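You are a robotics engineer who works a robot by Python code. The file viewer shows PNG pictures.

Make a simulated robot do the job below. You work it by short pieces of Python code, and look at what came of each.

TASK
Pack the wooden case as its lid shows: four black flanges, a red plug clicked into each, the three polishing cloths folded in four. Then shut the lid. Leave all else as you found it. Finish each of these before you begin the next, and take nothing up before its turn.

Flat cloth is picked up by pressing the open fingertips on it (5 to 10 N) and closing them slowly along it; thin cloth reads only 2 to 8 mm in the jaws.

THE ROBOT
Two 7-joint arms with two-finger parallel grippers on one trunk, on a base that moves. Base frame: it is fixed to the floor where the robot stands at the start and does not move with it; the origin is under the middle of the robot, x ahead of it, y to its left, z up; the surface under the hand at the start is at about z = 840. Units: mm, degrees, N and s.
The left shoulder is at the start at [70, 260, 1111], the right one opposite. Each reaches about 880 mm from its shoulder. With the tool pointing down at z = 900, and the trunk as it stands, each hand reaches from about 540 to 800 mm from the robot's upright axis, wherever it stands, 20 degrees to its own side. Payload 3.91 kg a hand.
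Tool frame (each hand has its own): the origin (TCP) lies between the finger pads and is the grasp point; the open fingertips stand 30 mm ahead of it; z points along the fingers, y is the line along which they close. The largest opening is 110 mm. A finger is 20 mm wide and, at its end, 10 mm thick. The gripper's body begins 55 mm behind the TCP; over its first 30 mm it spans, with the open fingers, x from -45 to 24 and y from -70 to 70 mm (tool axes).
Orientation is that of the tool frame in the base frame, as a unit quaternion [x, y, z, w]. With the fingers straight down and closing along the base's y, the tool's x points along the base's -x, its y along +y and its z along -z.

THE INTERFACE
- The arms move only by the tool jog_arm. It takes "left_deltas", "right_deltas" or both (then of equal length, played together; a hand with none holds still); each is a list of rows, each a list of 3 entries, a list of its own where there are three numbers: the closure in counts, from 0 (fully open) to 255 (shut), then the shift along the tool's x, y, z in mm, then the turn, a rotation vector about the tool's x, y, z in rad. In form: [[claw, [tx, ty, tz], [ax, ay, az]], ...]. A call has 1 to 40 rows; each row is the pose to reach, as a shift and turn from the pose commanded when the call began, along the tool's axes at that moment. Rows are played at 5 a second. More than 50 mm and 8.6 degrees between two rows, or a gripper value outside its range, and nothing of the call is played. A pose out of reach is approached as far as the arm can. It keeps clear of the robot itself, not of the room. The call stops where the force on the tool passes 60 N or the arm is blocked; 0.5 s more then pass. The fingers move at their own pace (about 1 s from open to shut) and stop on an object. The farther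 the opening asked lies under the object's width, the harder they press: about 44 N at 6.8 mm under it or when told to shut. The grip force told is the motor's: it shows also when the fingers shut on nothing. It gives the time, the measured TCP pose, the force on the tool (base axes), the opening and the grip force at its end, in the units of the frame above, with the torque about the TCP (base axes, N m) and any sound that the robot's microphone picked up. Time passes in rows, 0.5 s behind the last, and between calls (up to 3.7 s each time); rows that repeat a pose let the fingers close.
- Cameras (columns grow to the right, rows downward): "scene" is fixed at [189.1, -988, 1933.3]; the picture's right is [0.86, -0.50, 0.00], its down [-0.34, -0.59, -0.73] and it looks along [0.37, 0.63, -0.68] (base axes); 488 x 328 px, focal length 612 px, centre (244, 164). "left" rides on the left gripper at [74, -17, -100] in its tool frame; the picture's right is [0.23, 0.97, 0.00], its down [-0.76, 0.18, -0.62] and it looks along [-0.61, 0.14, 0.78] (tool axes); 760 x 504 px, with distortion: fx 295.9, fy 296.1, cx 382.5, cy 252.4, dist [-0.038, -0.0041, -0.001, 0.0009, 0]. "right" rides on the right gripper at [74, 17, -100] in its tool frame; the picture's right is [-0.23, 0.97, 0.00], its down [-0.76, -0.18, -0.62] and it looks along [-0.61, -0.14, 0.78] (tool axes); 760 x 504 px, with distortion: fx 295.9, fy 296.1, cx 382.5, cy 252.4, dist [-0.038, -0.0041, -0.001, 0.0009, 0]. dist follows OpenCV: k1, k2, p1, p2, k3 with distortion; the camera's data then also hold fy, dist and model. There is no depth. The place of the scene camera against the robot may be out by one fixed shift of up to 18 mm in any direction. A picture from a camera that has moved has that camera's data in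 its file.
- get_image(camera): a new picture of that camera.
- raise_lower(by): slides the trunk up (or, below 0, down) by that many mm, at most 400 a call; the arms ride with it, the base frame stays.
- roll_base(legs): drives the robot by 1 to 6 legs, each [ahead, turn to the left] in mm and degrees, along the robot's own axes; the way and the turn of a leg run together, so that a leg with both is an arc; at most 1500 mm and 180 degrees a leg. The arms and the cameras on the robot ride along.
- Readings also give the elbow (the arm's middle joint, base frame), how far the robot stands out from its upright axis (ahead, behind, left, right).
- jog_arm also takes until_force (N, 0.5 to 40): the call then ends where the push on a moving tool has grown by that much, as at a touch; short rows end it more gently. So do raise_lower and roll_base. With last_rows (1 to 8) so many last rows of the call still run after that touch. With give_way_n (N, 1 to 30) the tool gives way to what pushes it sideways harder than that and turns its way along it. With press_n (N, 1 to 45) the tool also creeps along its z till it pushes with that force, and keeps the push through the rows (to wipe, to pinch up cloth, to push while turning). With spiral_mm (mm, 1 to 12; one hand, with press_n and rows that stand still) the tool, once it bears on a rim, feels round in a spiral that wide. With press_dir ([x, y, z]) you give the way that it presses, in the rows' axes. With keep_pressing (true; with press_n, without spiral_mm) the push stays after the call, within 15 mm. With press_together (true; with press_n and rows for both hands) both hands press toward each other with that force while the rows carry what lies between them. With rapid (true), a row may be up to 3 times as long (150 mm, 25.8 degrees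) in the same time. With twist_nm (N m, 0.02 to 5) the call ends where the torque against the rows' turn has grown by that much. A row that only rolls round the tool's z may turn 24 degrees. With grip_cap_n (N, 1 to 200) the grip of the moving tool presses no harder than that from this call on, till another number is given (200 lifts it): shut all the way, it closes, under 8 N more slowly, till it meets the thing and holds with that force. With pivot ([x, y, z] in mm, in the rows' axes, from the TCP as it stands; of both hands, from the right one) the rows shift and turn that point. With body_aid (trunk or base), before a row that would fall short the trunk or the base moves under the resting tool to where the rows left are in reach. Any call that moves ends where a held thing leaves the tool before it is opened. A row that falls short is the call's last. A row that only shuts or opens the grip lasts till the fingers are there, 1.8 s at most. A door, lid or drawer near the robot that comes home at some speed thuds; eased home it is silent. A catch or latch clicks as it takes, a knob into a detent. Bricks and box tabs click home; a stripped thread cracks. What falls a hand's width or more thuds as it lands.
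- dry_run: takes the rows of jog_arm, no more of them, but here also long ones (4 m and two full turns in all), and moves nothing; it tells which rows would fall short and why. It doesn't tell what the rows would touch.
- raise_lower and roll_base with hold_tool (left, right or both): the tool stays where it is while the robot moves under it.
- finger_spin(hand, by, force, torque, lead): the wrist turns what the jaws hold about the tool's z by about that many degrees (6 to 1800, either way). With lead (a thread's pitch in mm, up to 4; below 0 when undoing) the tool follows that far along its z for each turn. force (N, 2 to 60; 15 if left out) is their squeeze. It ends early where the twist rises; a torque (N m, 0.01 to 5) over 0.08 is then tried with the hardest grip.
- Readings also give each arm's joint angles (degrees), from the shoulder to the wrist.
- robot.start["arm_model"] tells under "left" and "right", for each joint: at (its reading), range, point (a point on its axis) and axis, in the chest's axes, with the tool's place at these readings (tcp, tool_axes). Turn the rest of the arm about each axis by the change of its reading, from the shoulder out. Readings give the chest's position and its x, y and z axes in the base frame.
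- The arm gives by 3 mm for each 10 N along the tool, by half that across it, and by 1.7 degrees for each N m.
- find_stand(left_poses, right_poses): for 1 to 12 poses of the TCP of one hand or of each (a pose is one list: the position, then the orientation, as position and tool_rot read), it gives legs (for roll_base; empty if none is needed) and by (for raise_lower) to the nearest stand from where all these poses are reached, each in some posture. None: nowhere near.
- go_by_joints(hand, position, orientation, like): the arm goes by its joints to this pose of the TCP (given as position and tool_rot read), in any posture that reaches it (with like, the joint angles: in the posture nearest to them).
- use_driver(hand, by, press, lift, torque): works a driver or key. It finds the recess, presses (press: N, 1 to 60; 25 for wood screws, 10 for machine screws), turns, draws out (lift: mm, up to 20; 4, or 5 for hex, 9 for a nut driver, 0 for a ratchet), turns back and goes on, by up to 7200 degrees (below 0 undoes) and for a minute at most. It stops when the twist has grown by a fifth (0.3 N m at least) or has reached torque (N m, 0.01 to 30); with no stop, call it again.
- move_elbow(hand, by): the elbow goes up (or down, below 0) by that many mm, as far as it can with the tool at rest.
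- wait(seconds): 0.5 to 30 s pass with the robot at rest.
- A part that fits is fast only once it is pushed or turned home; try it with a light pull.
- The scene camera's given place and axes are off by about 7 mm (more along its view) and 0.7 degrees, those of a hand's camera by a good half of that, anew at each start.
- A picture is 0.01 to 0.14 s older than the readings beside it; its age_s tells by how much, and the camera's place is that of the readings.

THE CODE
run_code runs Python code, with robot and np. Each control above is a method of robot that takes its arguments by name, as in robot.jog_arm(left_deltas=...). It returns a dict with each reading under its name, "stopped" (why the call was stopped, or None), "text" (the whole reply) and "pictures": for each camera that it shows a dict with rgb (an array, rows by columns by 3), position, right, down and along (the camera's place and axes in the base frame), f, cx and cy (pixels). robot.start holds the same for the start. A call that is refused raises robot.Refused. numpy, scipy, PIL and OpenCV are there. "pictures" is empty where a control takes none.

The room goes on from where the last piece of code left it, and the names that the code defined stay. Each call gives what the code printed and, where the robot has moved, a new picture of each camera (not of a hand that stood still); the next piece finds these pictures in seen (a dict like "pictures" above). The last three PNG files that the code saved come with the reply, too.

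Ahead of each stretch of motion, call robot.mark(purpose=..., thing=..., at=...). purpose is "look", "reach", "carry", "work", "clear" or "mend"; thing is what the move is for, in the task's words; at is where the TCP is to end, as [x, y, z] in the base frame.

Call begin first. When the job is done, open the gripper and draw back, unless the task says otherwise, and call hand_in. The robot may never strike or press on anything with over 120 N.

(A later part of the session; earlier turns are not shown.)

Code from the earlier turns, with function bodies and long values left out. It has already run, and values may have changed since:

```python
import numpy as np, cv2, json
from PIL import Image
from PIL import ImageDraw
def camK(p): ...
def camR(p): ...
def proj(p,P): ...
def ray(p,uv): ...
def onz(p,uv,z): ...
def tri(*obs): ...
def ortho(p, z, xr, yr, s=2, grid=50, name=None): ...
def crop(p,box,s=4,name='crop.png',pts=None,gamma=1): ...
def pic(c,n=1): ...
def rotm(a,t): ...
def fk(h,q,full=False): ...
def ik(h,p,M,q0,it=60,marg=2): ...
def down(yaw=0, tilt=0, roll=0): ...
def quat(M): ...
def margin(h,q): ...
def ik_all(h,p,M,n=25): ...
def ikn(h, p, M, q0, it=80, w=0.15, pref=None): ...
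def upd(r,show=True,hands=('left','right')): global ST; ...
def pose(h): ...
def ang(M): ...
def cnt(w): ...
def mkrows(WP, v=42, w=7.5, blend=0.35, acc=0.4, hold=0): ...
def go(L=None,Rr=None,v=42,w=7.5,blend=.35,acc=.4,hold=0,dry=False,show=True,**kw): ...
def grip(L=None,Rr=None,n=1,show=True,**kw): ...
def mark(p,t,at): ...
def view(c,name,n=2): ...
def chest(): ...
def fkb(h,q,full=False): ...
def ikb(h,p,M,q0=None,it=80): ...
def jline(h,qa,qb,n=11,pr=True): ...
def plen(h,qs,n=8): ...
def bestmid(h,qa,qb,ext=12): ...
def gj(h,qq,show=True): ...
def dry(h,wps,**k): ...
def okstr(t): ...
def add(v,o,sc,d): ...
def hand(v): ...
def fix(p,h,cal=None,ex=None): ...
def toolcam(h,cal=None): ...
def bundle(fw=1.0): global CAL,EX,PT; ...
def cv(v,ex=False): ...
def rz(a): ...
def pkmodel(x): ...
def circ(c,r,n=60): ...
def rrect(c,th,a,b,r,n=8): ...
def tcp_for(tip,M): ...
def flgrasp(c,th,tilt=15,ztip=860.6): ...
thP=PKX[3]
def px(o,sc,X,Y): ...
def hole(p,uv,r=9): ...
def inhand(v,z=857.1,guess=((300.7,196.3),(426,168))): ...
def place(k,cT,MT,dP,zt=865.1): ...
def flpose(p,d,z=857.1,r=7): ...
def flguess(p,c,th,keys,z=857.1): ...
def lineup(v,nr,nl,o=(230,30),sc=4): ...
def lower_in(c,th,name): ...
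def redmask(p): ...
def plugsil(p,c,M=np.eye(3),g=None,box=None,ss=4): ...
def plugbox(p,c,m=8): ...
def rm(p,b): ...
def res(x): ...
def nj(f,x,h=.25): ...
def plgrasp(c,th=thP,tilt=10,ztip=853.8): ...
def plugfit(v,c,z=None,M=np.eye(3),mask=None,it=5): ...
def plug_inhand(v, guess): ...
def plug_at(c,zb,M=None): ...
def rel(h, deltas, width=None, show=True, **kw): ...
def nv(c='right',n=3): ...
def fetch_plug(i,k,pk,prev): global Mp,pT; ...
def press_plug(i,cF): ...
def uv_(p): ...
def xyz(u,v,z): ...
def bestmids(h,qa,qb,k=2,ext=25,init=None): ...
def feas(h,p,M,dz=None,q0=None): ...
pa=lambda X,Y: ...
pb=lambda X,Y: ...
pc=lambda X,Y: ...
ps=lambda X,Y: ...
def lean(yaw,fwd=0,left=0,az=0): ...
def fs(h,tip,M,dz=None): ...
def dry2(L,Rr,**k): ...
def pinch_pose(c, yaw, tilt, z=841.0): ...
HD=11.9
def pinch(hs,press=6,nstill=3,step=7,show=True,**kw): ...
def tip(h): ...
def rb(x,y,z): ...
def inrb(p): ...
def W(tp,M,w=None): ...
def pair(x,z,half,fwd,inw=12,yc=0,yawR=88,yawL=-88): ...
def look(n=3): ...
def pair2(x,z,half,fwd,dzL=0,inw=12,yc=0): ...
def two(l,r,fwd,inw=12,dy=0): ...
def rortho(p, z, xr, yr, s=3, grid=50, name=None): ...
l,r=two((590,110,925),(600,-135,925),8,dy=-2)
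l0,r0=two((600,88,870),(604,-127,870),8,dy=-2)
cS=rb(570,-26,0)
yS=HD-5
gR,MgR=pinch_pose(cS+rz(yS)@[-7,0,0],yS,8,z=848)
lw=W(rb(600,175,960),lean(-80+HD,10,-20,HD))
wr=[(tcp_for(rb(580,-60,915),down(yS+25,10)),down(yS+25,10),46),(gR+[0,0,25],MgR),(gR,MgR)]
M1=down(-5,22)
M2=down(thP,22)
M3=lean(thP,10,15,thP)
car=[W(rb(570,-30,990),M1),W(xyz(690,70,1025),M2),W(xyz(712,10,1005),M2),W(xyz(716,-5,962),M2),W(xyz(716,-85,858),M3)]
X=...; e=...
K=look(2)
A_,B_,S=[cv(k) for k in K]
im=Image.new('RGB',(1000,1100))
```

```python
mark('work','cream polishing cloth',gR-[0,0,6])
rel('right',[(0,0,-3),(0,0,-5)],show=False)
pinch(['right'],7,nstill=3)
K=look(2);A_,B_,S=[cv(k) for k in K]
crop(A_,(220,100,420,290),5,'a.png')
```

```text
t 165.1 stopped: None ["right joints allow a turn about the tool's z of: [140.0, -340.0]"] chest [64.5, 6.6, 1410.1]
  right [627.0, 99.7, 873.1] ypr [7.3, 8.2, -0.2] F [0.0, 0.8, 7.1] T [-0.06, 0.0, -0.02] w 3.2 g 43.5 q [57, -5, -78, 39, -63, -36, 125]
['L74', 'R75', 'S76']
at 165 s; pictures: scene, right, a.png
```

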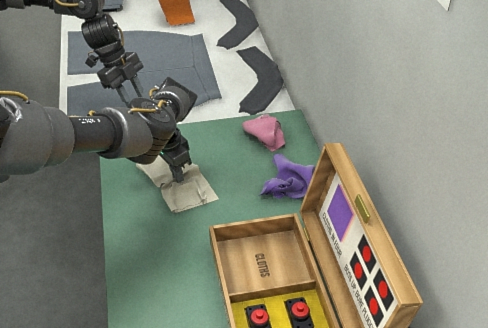

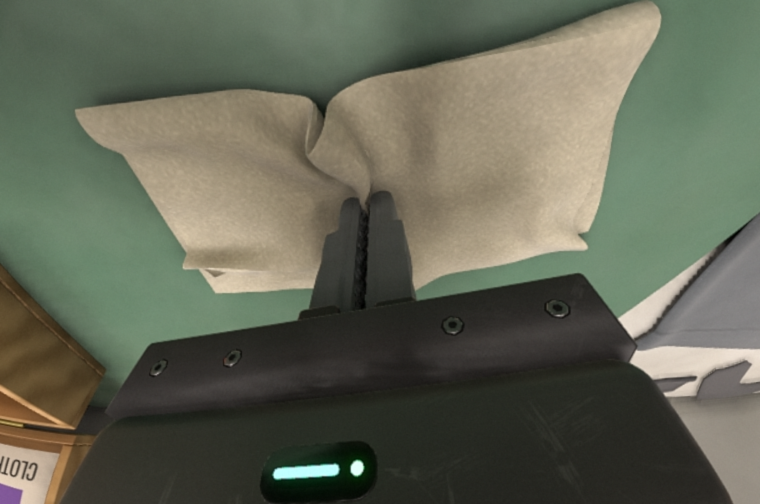

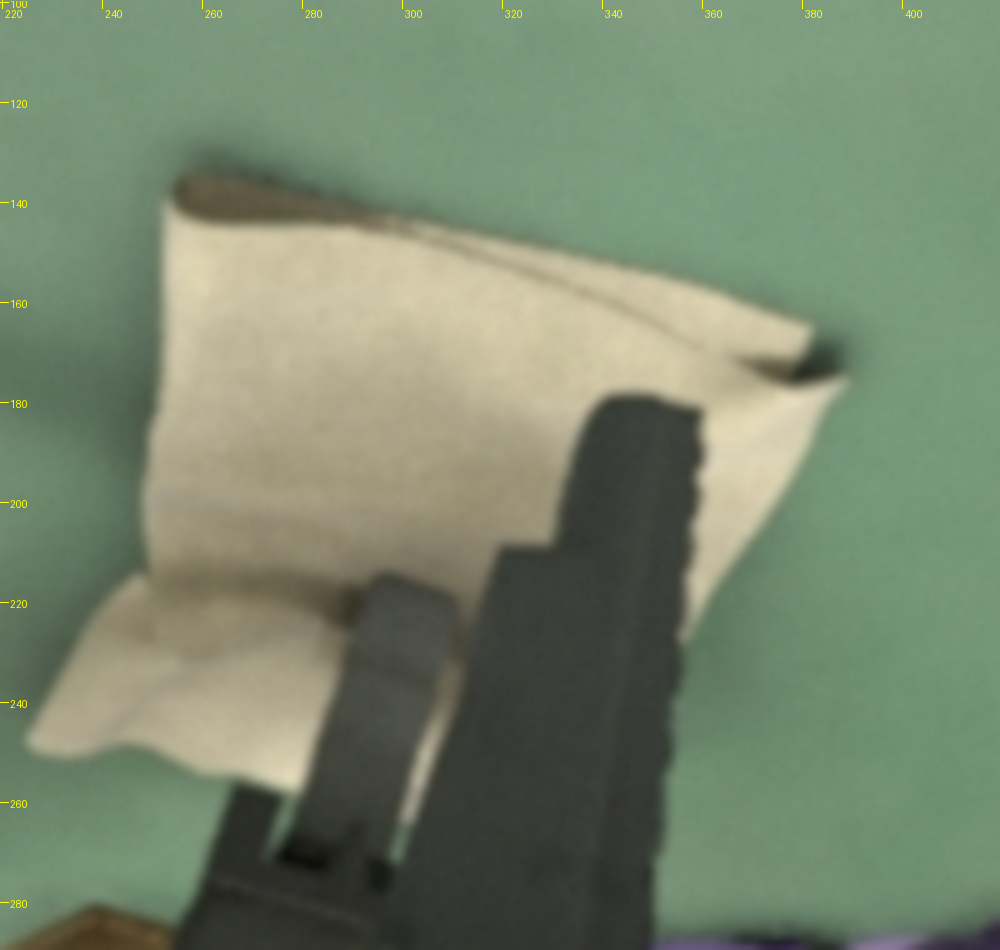

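```python
wr=[W(rb(572,-30,960),down(0,15)),W(xyz(660,150,1005),down(thP,18))]
print(dry2(None,wr))
mark('carry','cream polishing cloth',wr[-1][0])
go(Rr=wr,v=[22,22],acc=.3)
upd(robot.wait(seconds=1),False)
K=look(1);A_,B_,S=[cv(k) for k in K]
im=Image.new('RGB',(1500,1000));im.paste(crop(B_,(240,40,490,290),3,None),(0,0));im.paste(crop(A_,(220,100,470,350),3,None),(750,0));im.save('a.png')
crop(S,(150,120,290,240),7,'b.png')
```

```text
[10] every row is in reach
t 170.6 stopped: None ["right joints allow a turn about the tool's z of: [150.0, -40.0]"] chest [65.3, 6.7, 1410.6]
  right [665.0, -64.3, 1030.0] ypr [-18.4, 17.7, -0.0] F [0.1, 0.3, -0.5] T [-0.03, 0.01, 0.03] w 3.0 g 43.5 q [26, 3, -17, 97, -9, -109, 54]
['L77', 'R78', 'S79']
at 172 s; pictures: scene, right, a.png, b.png
```

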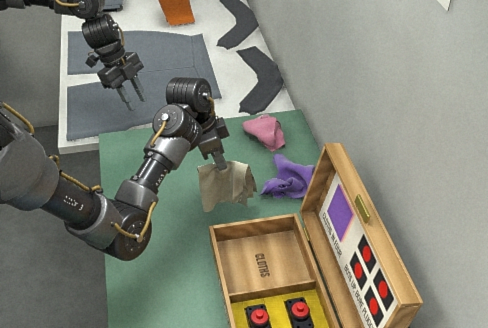

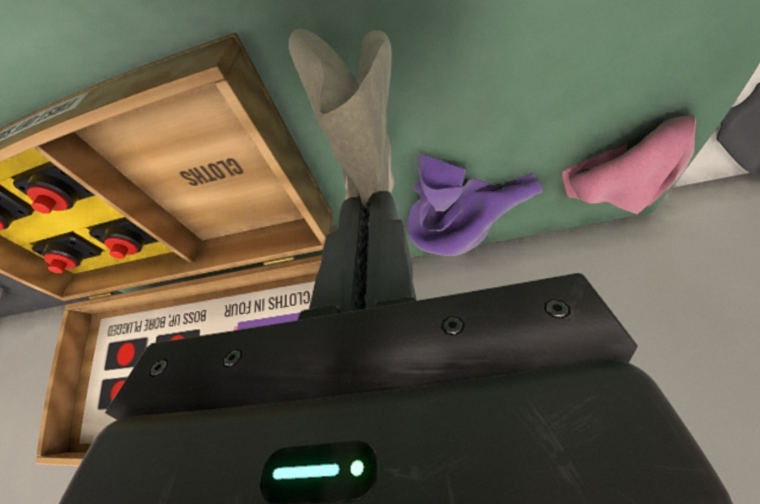

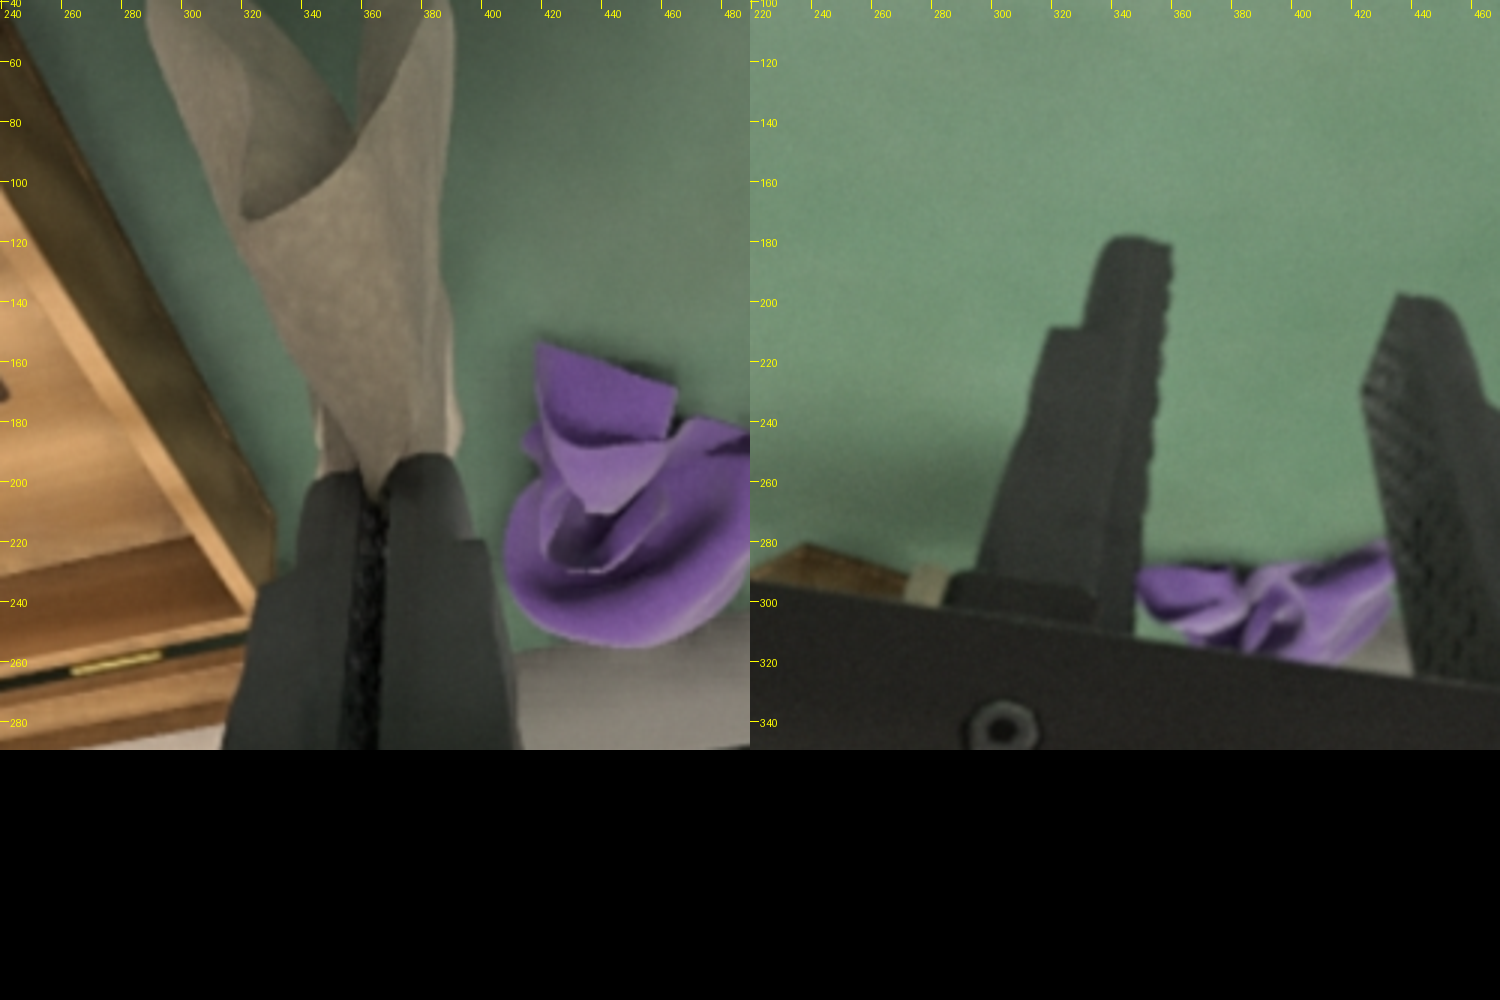

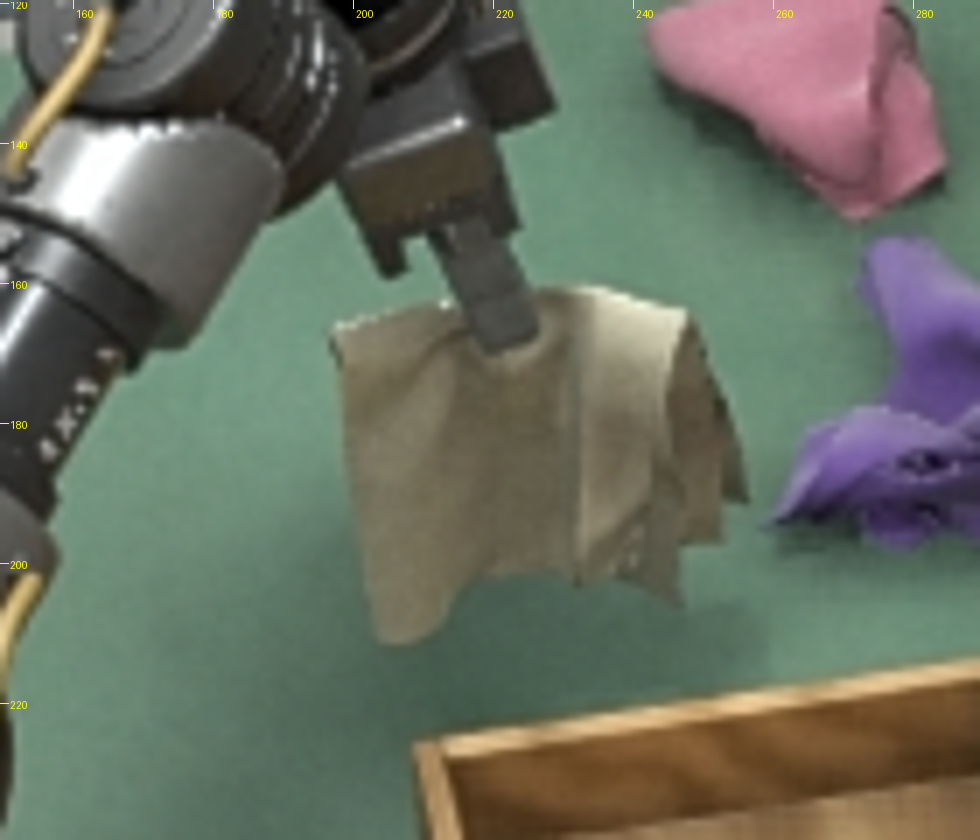

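```python
def lay_path(zend,vend=-78):
    return [W(xyz(712,105,985),down(thP,15)),W(xyz(716,20,955),down(thP,12)),W(xyz(716,-48,902),lean(thP,8,8,thP)),W(xyz(716,vend,zend),lean(thP,6,12,thP))]
wr=lay_path(861);t=dry2(None,wr);print(t)
if 'every' in t:
    mark('carry','cream polishing cloth',wr[-1][0])
    go(Rr=wr,v=[20,20,16,12],acc=.3)
    kR=nv('right',2);kS=nv('scene',3);print(kR,kS)
    crop(cv(kR),(270,60,700,320),3,'a.png',gamma=.8)
```

```text
[10] every row is in reach
t 176.7 stopped: None ["right joints allow a turn about the tool's z of: [250.0, -240.0]"] chest [65.3, 6.6, 1410.6]
  right [649.7, -305.0, 890.2] ypr [-18.5, 6.2, 11.8] F [-0.1, 0.2, -0.1] T [-0.05, -0.02, 0.02] w 3.0 g 43.6 q [19, -2, 40, 83, -14, -93, 5]
R80 S81
at 177 s; pictures: scene, right, a.png
```

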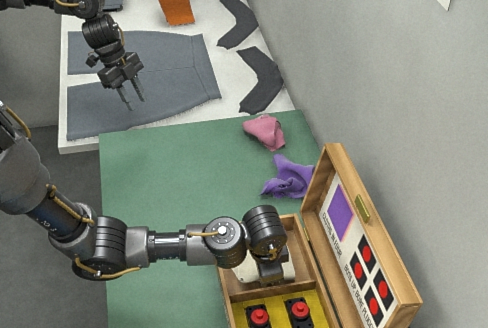

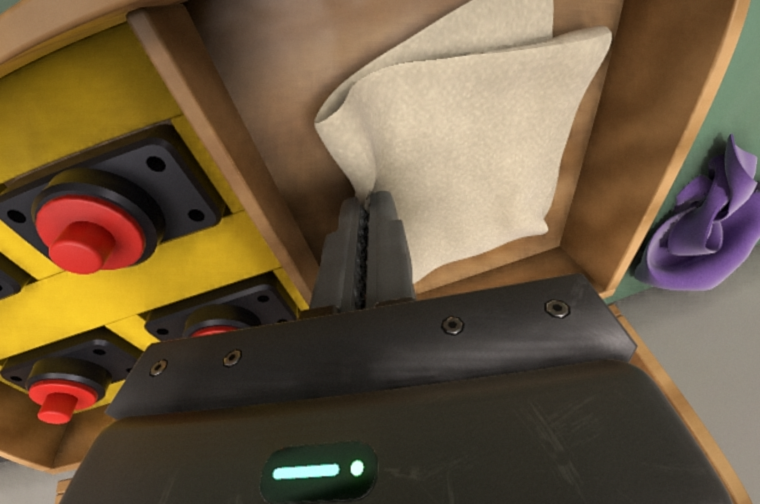

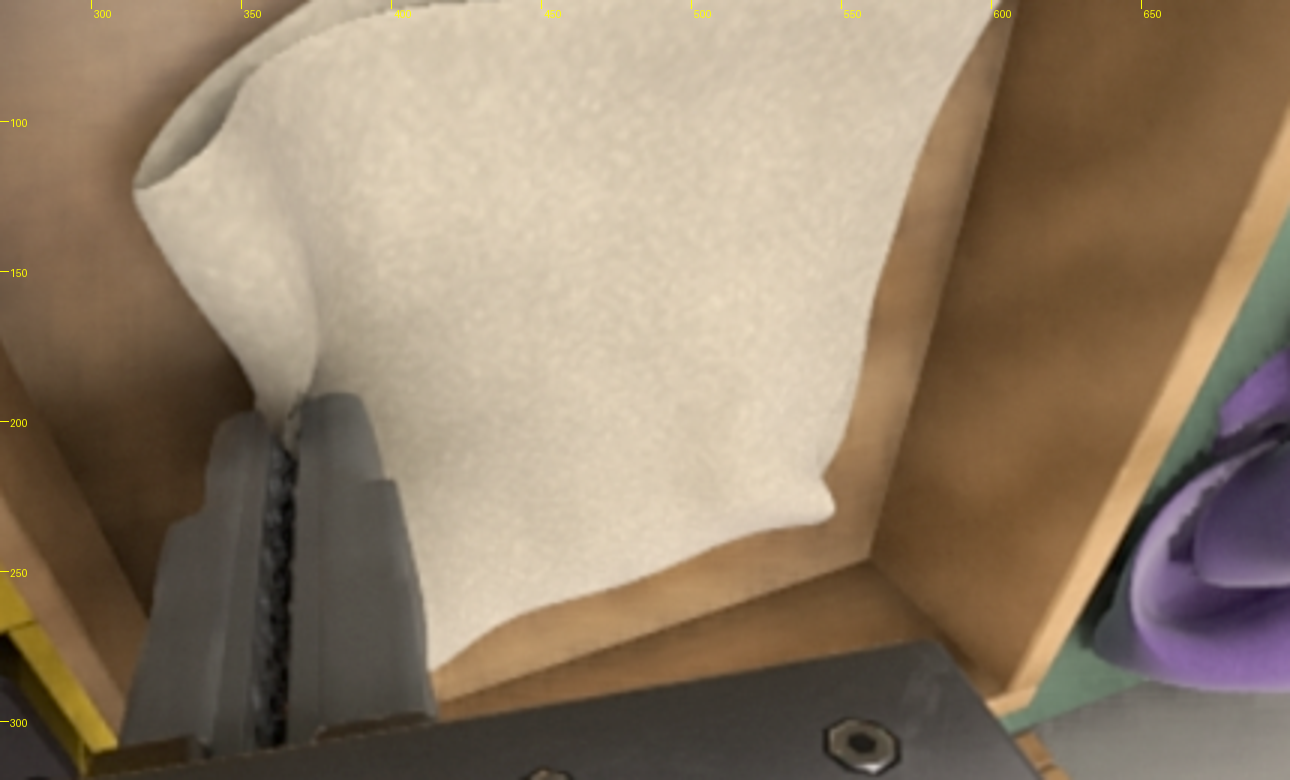

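```python
def tortho(p,z,ur,vr,s=3,grid=25,name=None):
    q=dict(p);Rm=rz(-thP);q['position']=Rm@p['position']
    for k in('right','down','along'): q[k]=Rm@p[k]
    return ortho(q,z,ur,vr,s,grid,name)
tortho(cv('R80'),853,(610,825),(-135,70),4,25,'a.png')
crop(cv('S81'),(200,200,330,310),8,'b.png')
```

```text
at 177 s; pictures: a.png, b.png
```

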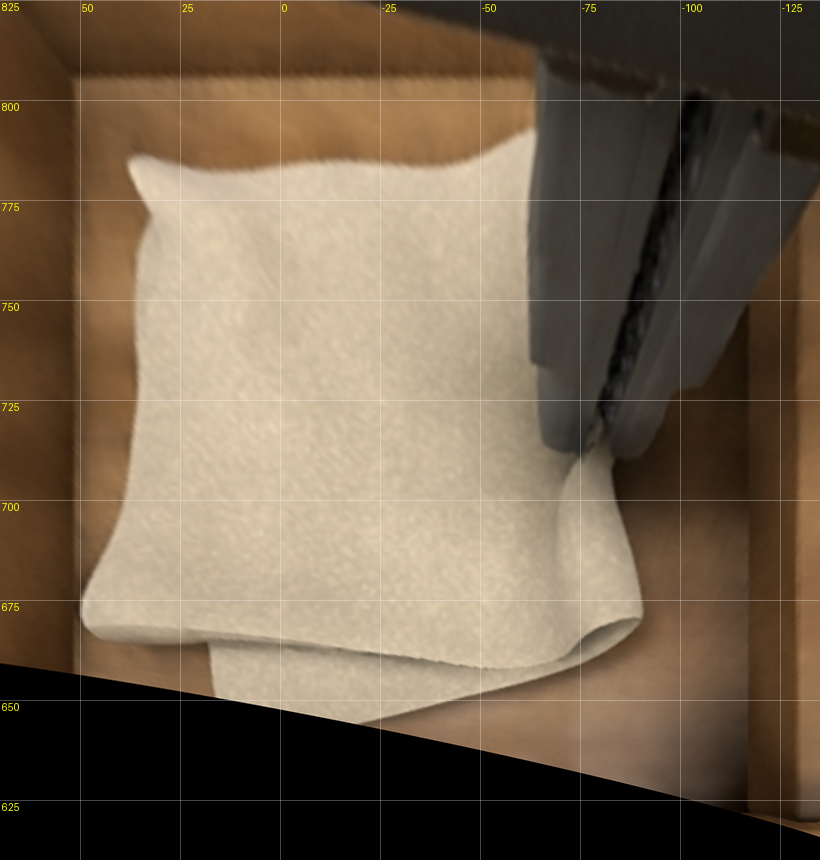

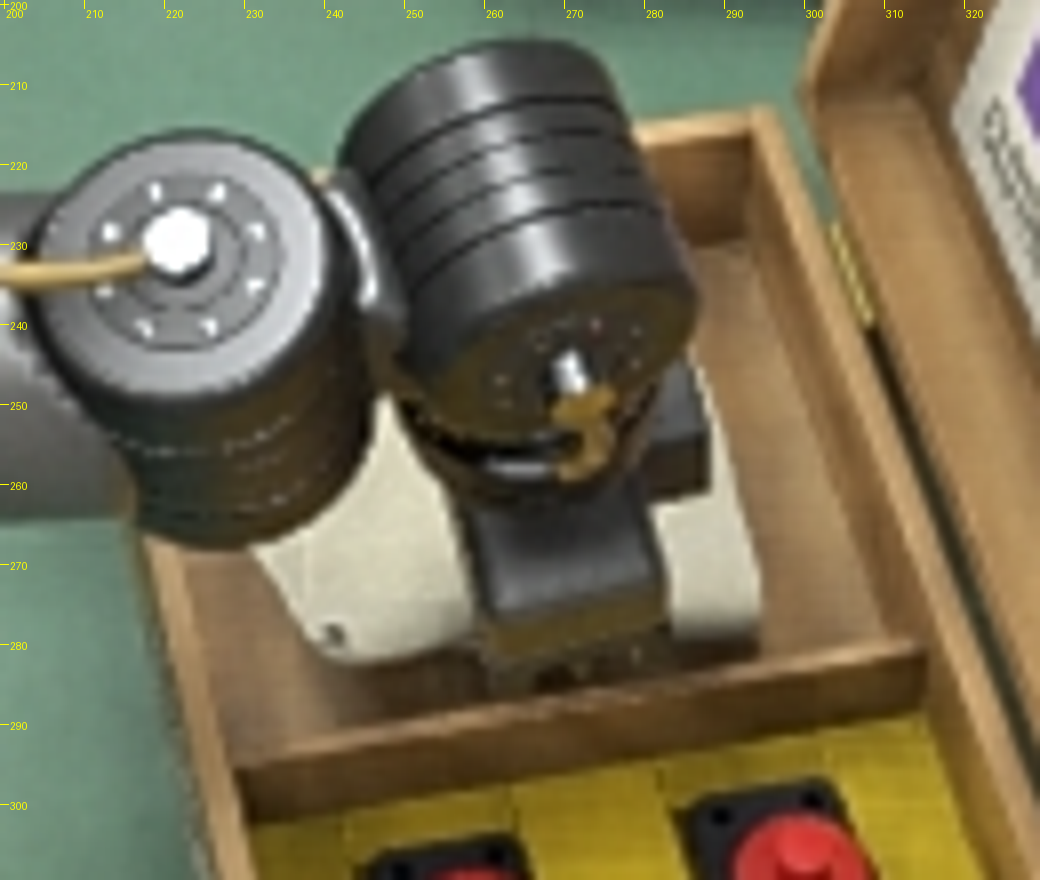

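```python
Y2=thP-90
wr=[W(xyz(716,-25,925),lean(thP,10,3,thP)),W(xyz(690,-25,1025),lean(thP-25,22,0,thP)),W(xyz(575,-33,1022),lean(Y2,28,0,thP))]
wr2=[W(xyz(595,-33,985),lean(Y2,24,0,thP)),W(xyz(657,-33,955),lean(Y2,16,0,thP)),W(xyz(725,-33,902),lean(Y2,6,0,thP)),W(xyz(757,-33,862),lean(Y2,-3,0,thP))]
print(dry2(None,wr));print(dry2(None,wr+wr2))
```

```text
[17] every row is in reach
[24] every row is in reach
at 177 s; pictures: scene
```

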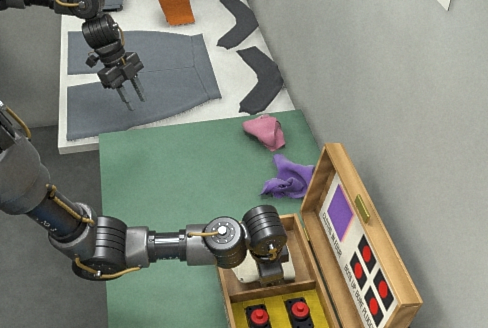

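```python
mark('mend','cream polishing cloth',wr[-1][0])
go(Rr=wr,v=[22,24,24],acc=.3)
upd(robot.wait(seconds=1),False)
kR=nv('right',1);kS=nv('scene',2);kL=nv('left',1);print(kR,kS,kL)
im=Image.new('RGB',(1500,1000));im.paste(crop(cv(kR),(240,0,490,250),3,None),(0,0));im.paste(crop(cv(kS),(150,150,275,300),6,None),(750,0));im.save('a.png')
```

```text
t 181.2 stopped: None ["right joints allow a turn about the tool's z of: [30.0, -120.0]"] chest [65.4, 6.8, 1410.5]
  right [522.3, -209.5, 1049.7] ypr [-108.4, -0.4, 27.5] F [0.2, 0.2, -0.5] T [-0.06, 0.01, 0.02] w 3.0 g 43.6 q [-2, 15, -7, 136, -9, -111, 138]
R82 S83 L84
at 183 s; pictures: scene, right, a.png
```

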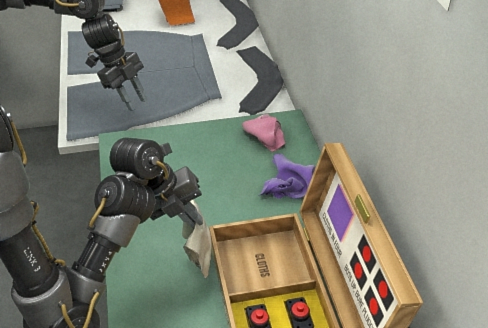

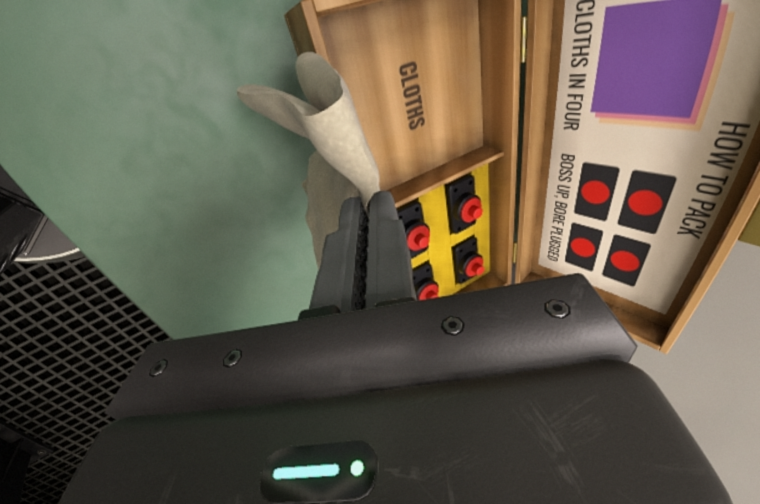

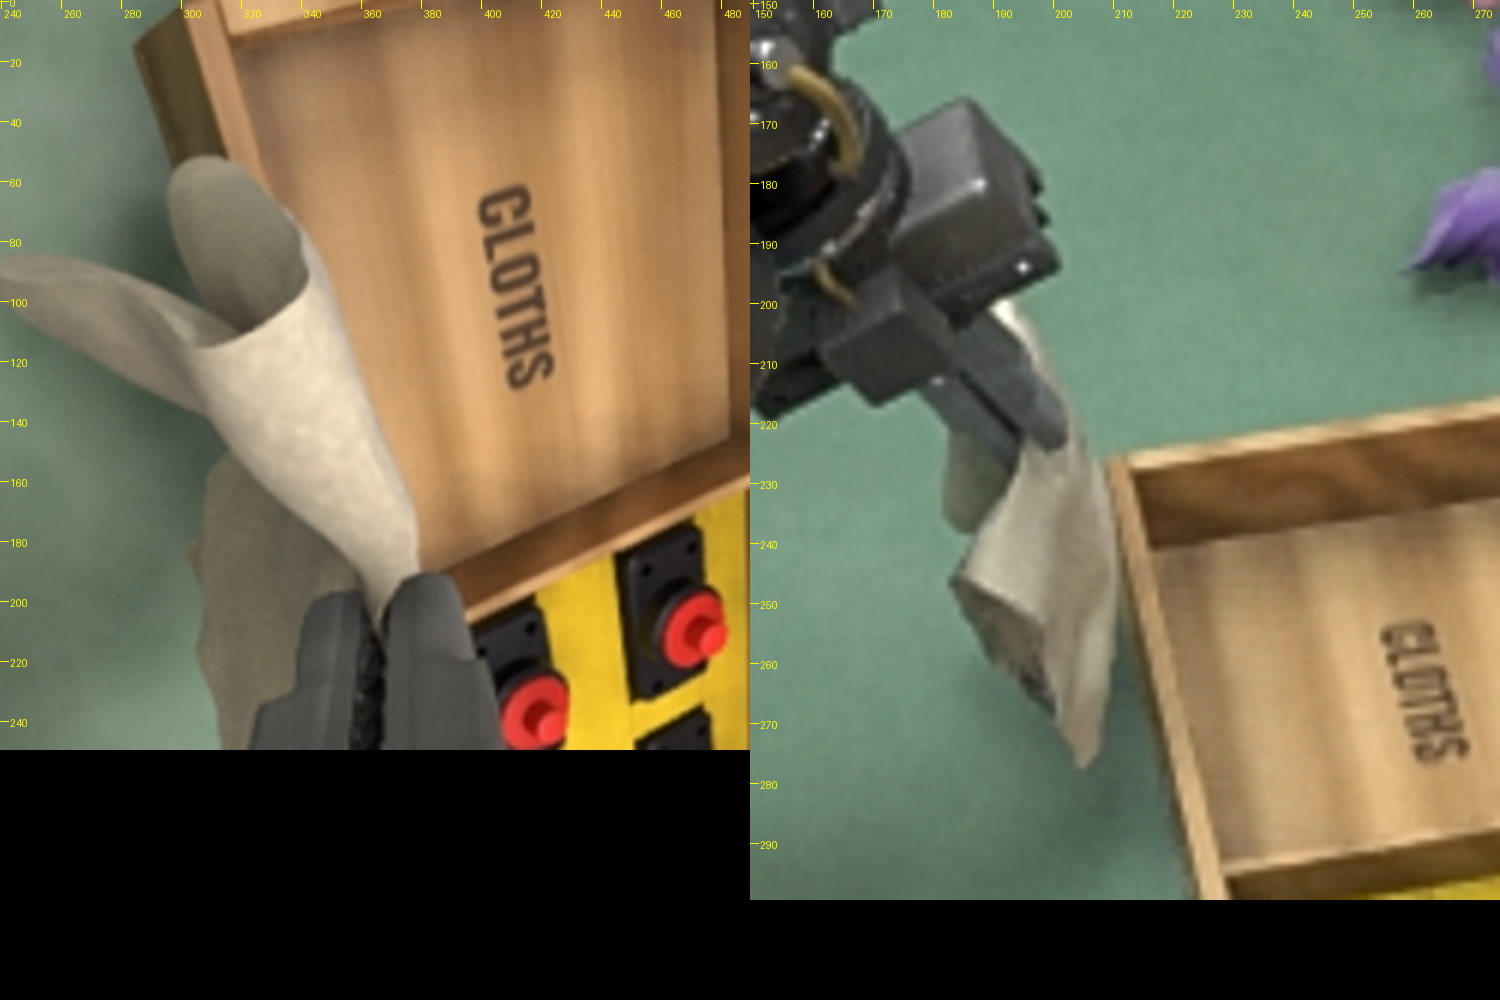

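```python
mark('mend','cream polishing cloth',wr2[-1][0])
go(Rr=wr2,v=[20,20,16,12],acc=.3)
kR=nv('right',2);kS=nv('scene',3);print(kR,kS)
tortho(cv(kR),853,(610,825),(-135,70),4,25,'a.png')
crop(cv(kS),(200,200,330,310),8,'b.png')
```

```text
t 187.4 stopped: None ["right joints allow a turn about the tool's z of: [210.0, -360.0]"] chest [65.4, 6.7, 1410.6]
  right [708.6, -272.1, 891.6] ypr [-108.6, 0.0, -2.7] F [0.2, 0.0, 0.3] T [0.0, -0.01, 0.0] w 3.0 g 44.0 q [30, 8, 15, 61, -1, -95, 105]
R85 S86
at 187 s; pictures: scene, right, a.png, b.png
```

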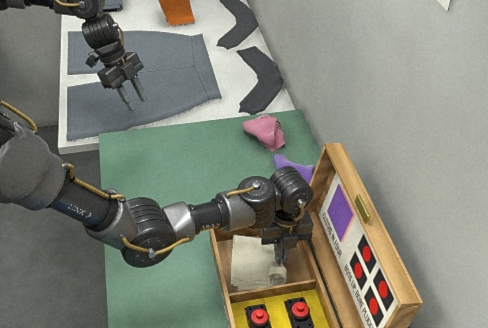

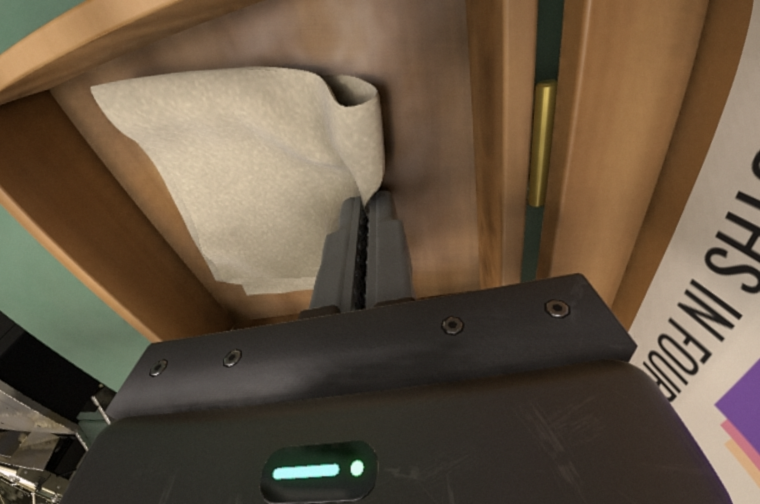

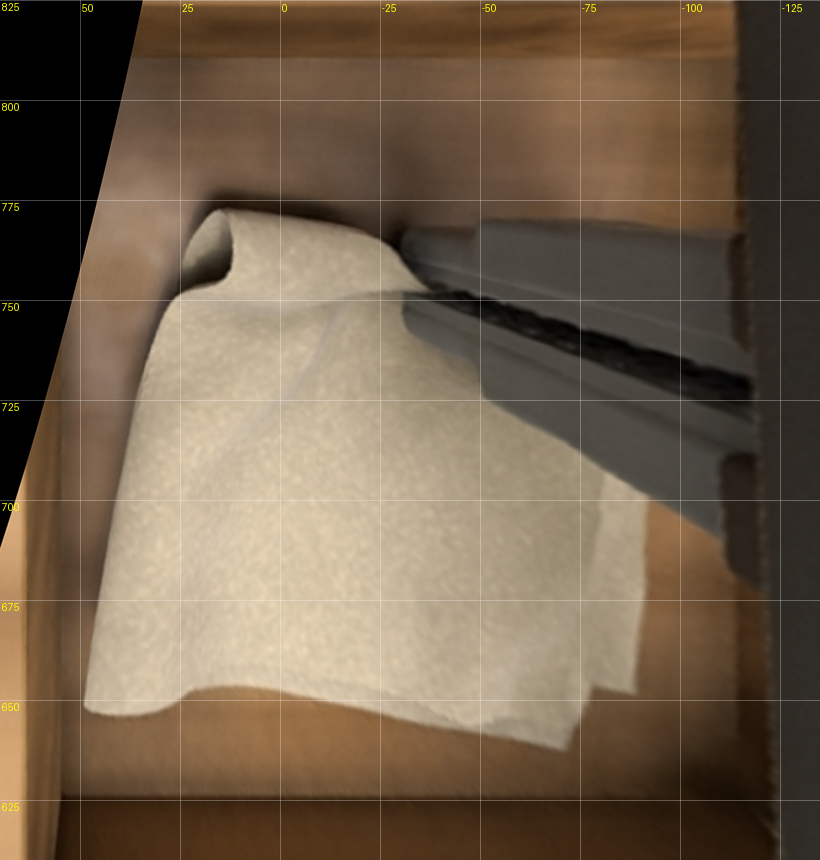

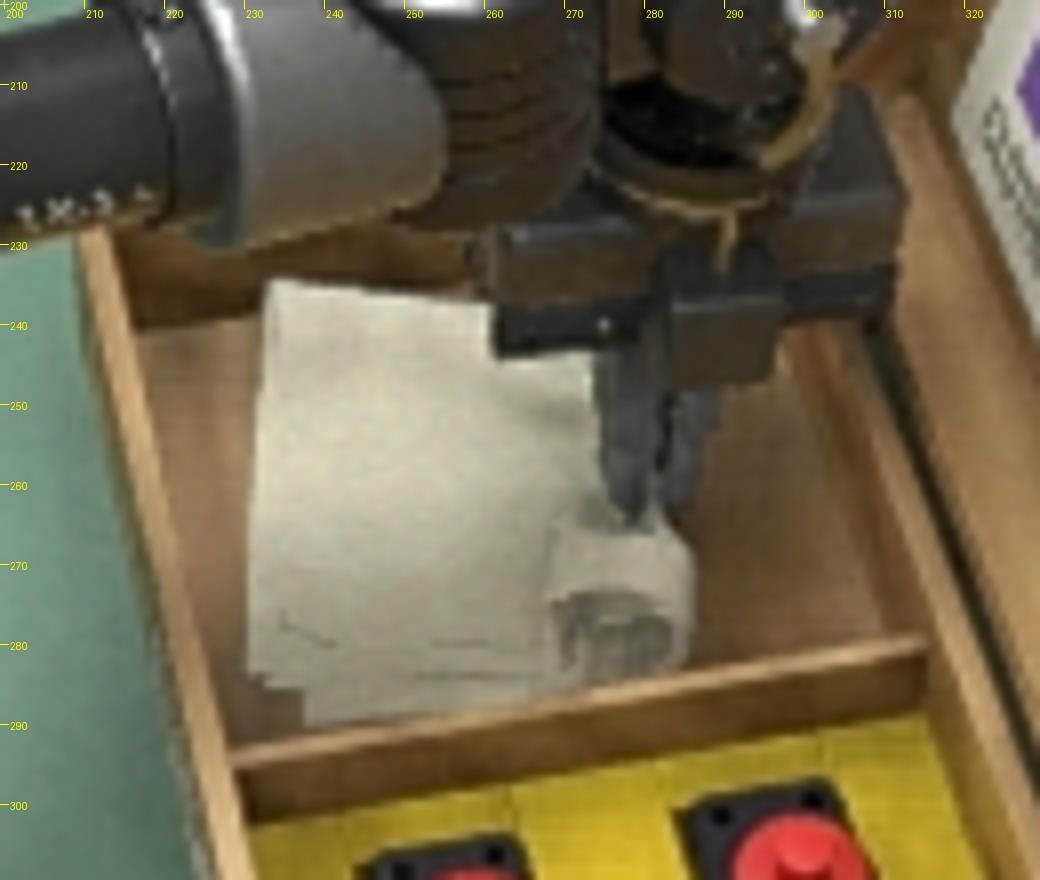

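```python
kR=nv('right',6);kS=nv('scene',12)
def enh(p,box,s,name=None):
    im=crop(p,box,s,None);a=np.array(im).astype(np.float32);g=a.mean(2,keepdims=True);bl=cv2.GaussianBlur(g,(0,0),s*5)[...,None]
    im=Image.fromarray(np.clip(a*(1+2.5*(g-bl)/(bl+10)),0,255).astype(np.uint8))
    if name: im.save(name)
    return im
enh(cv(kR),(150,170,340,310),7,'a.png');enh(cv(kS),(220,225,295,295),14,'b.png')
```

```text
at 187 s; pictures: a.png, b.png
```

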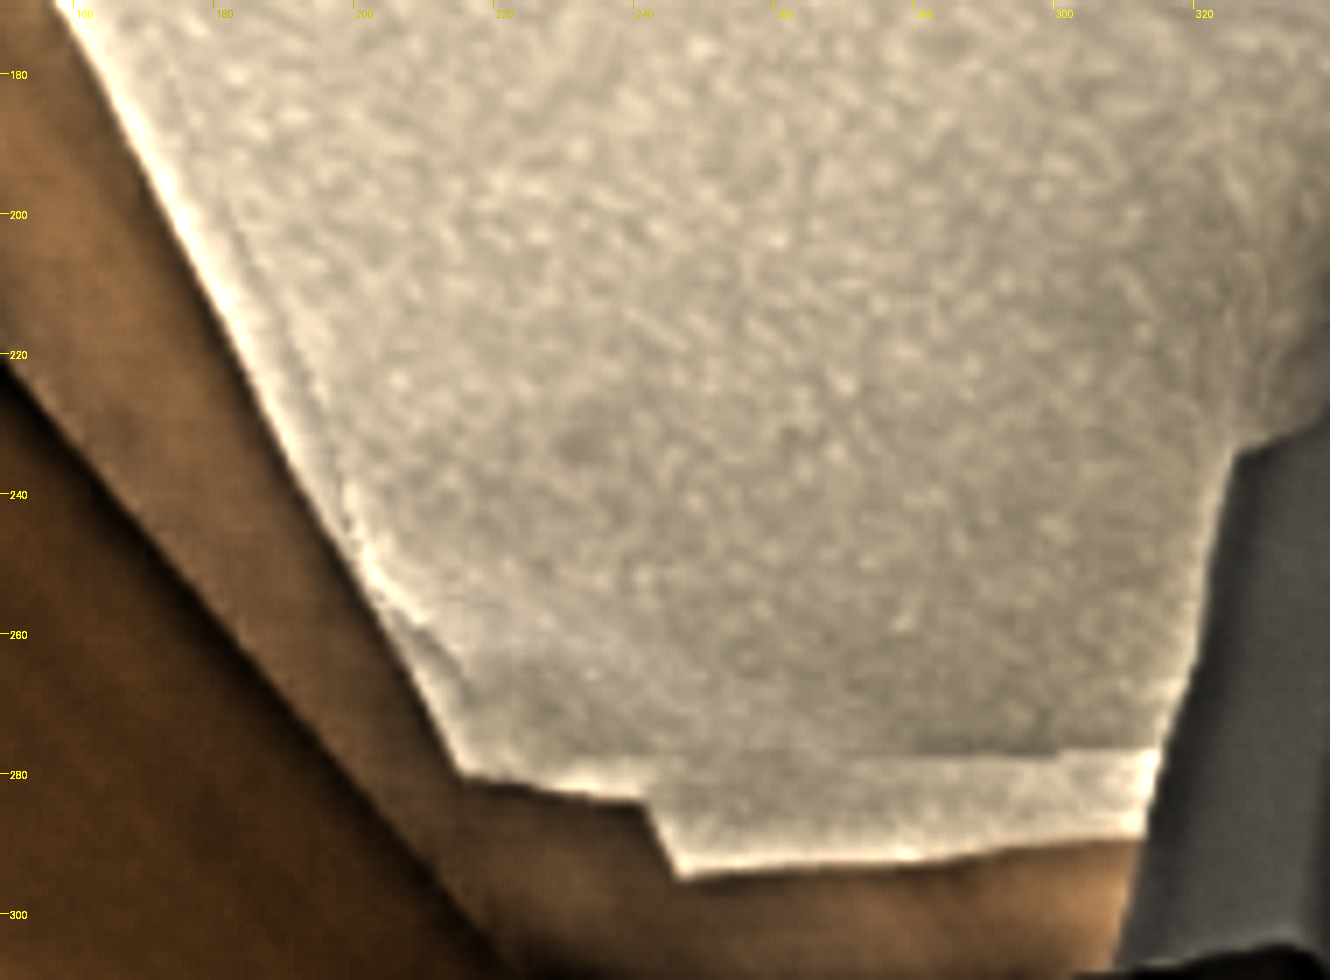

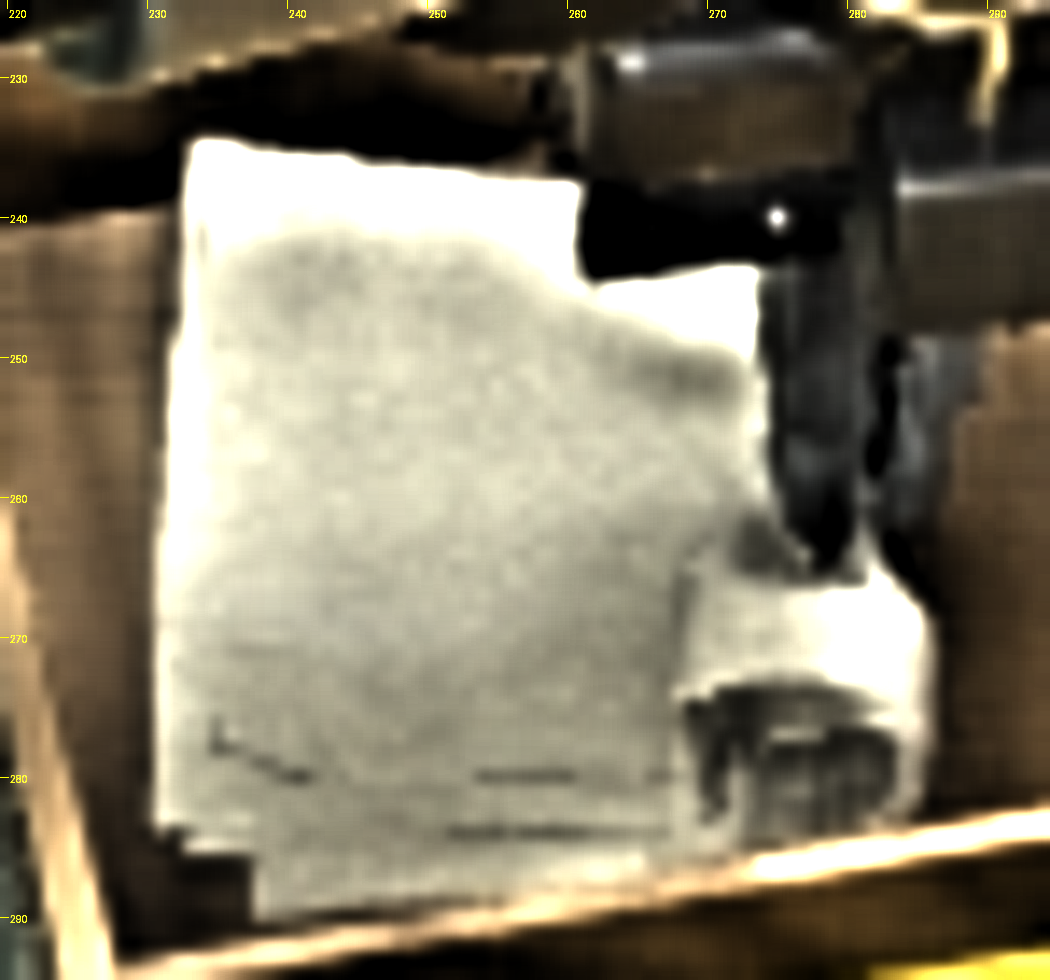

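```python
def around(v,P,half=95,size=480,gamma=.9):
    p=cv(v);c=proj(p,P);d=np.linalg.norm(P-p['position']);r=int(half*p['f']/d*(1+((c-[p['cx'],p['cy']])**2).sum()/p['f']**2)**.75)
    sc=max(2,int(round(size/(2*r))));r=size//(2*sc);box=(int(c[0])-r,int(c[1])-r,int(c[0])+r,int(c[1])+r)
    im=crop(p,box,sc,None,gamma=gamma);ImageDraw.Draw(im).text((20,size-30),f'{v} o={box[:2]} s={sc}',fill=(0,255,255));return im,box,sc
def sheet(vs,P,name,half=95,size=480,cols=3):
    im=Image.new('RGB',(cols*(size+10),-(-len(vs)//cols)*(size+10)));info={}
    for i,v in enumerate(vs):
        a,box,sc=around(v,np.array(P,float),half,size);o=(i%cols*(size+10),i//cols*(size+10));im.paste(a,o);info[v]=(box,sc,o)
    im.save(name);SH.update(info)
SH={}
def sp(v,X,Y): box,sc,o=SH[v];return (cv(v),px(box[:2],sc,X-o[0],Y-o[1]))
sheet(['R78','R69','R62','R56','L40','L55','L58','L68','S81'],(905,125,860),'a.png')
```

```text
at 187 s; pictures: a.png
```

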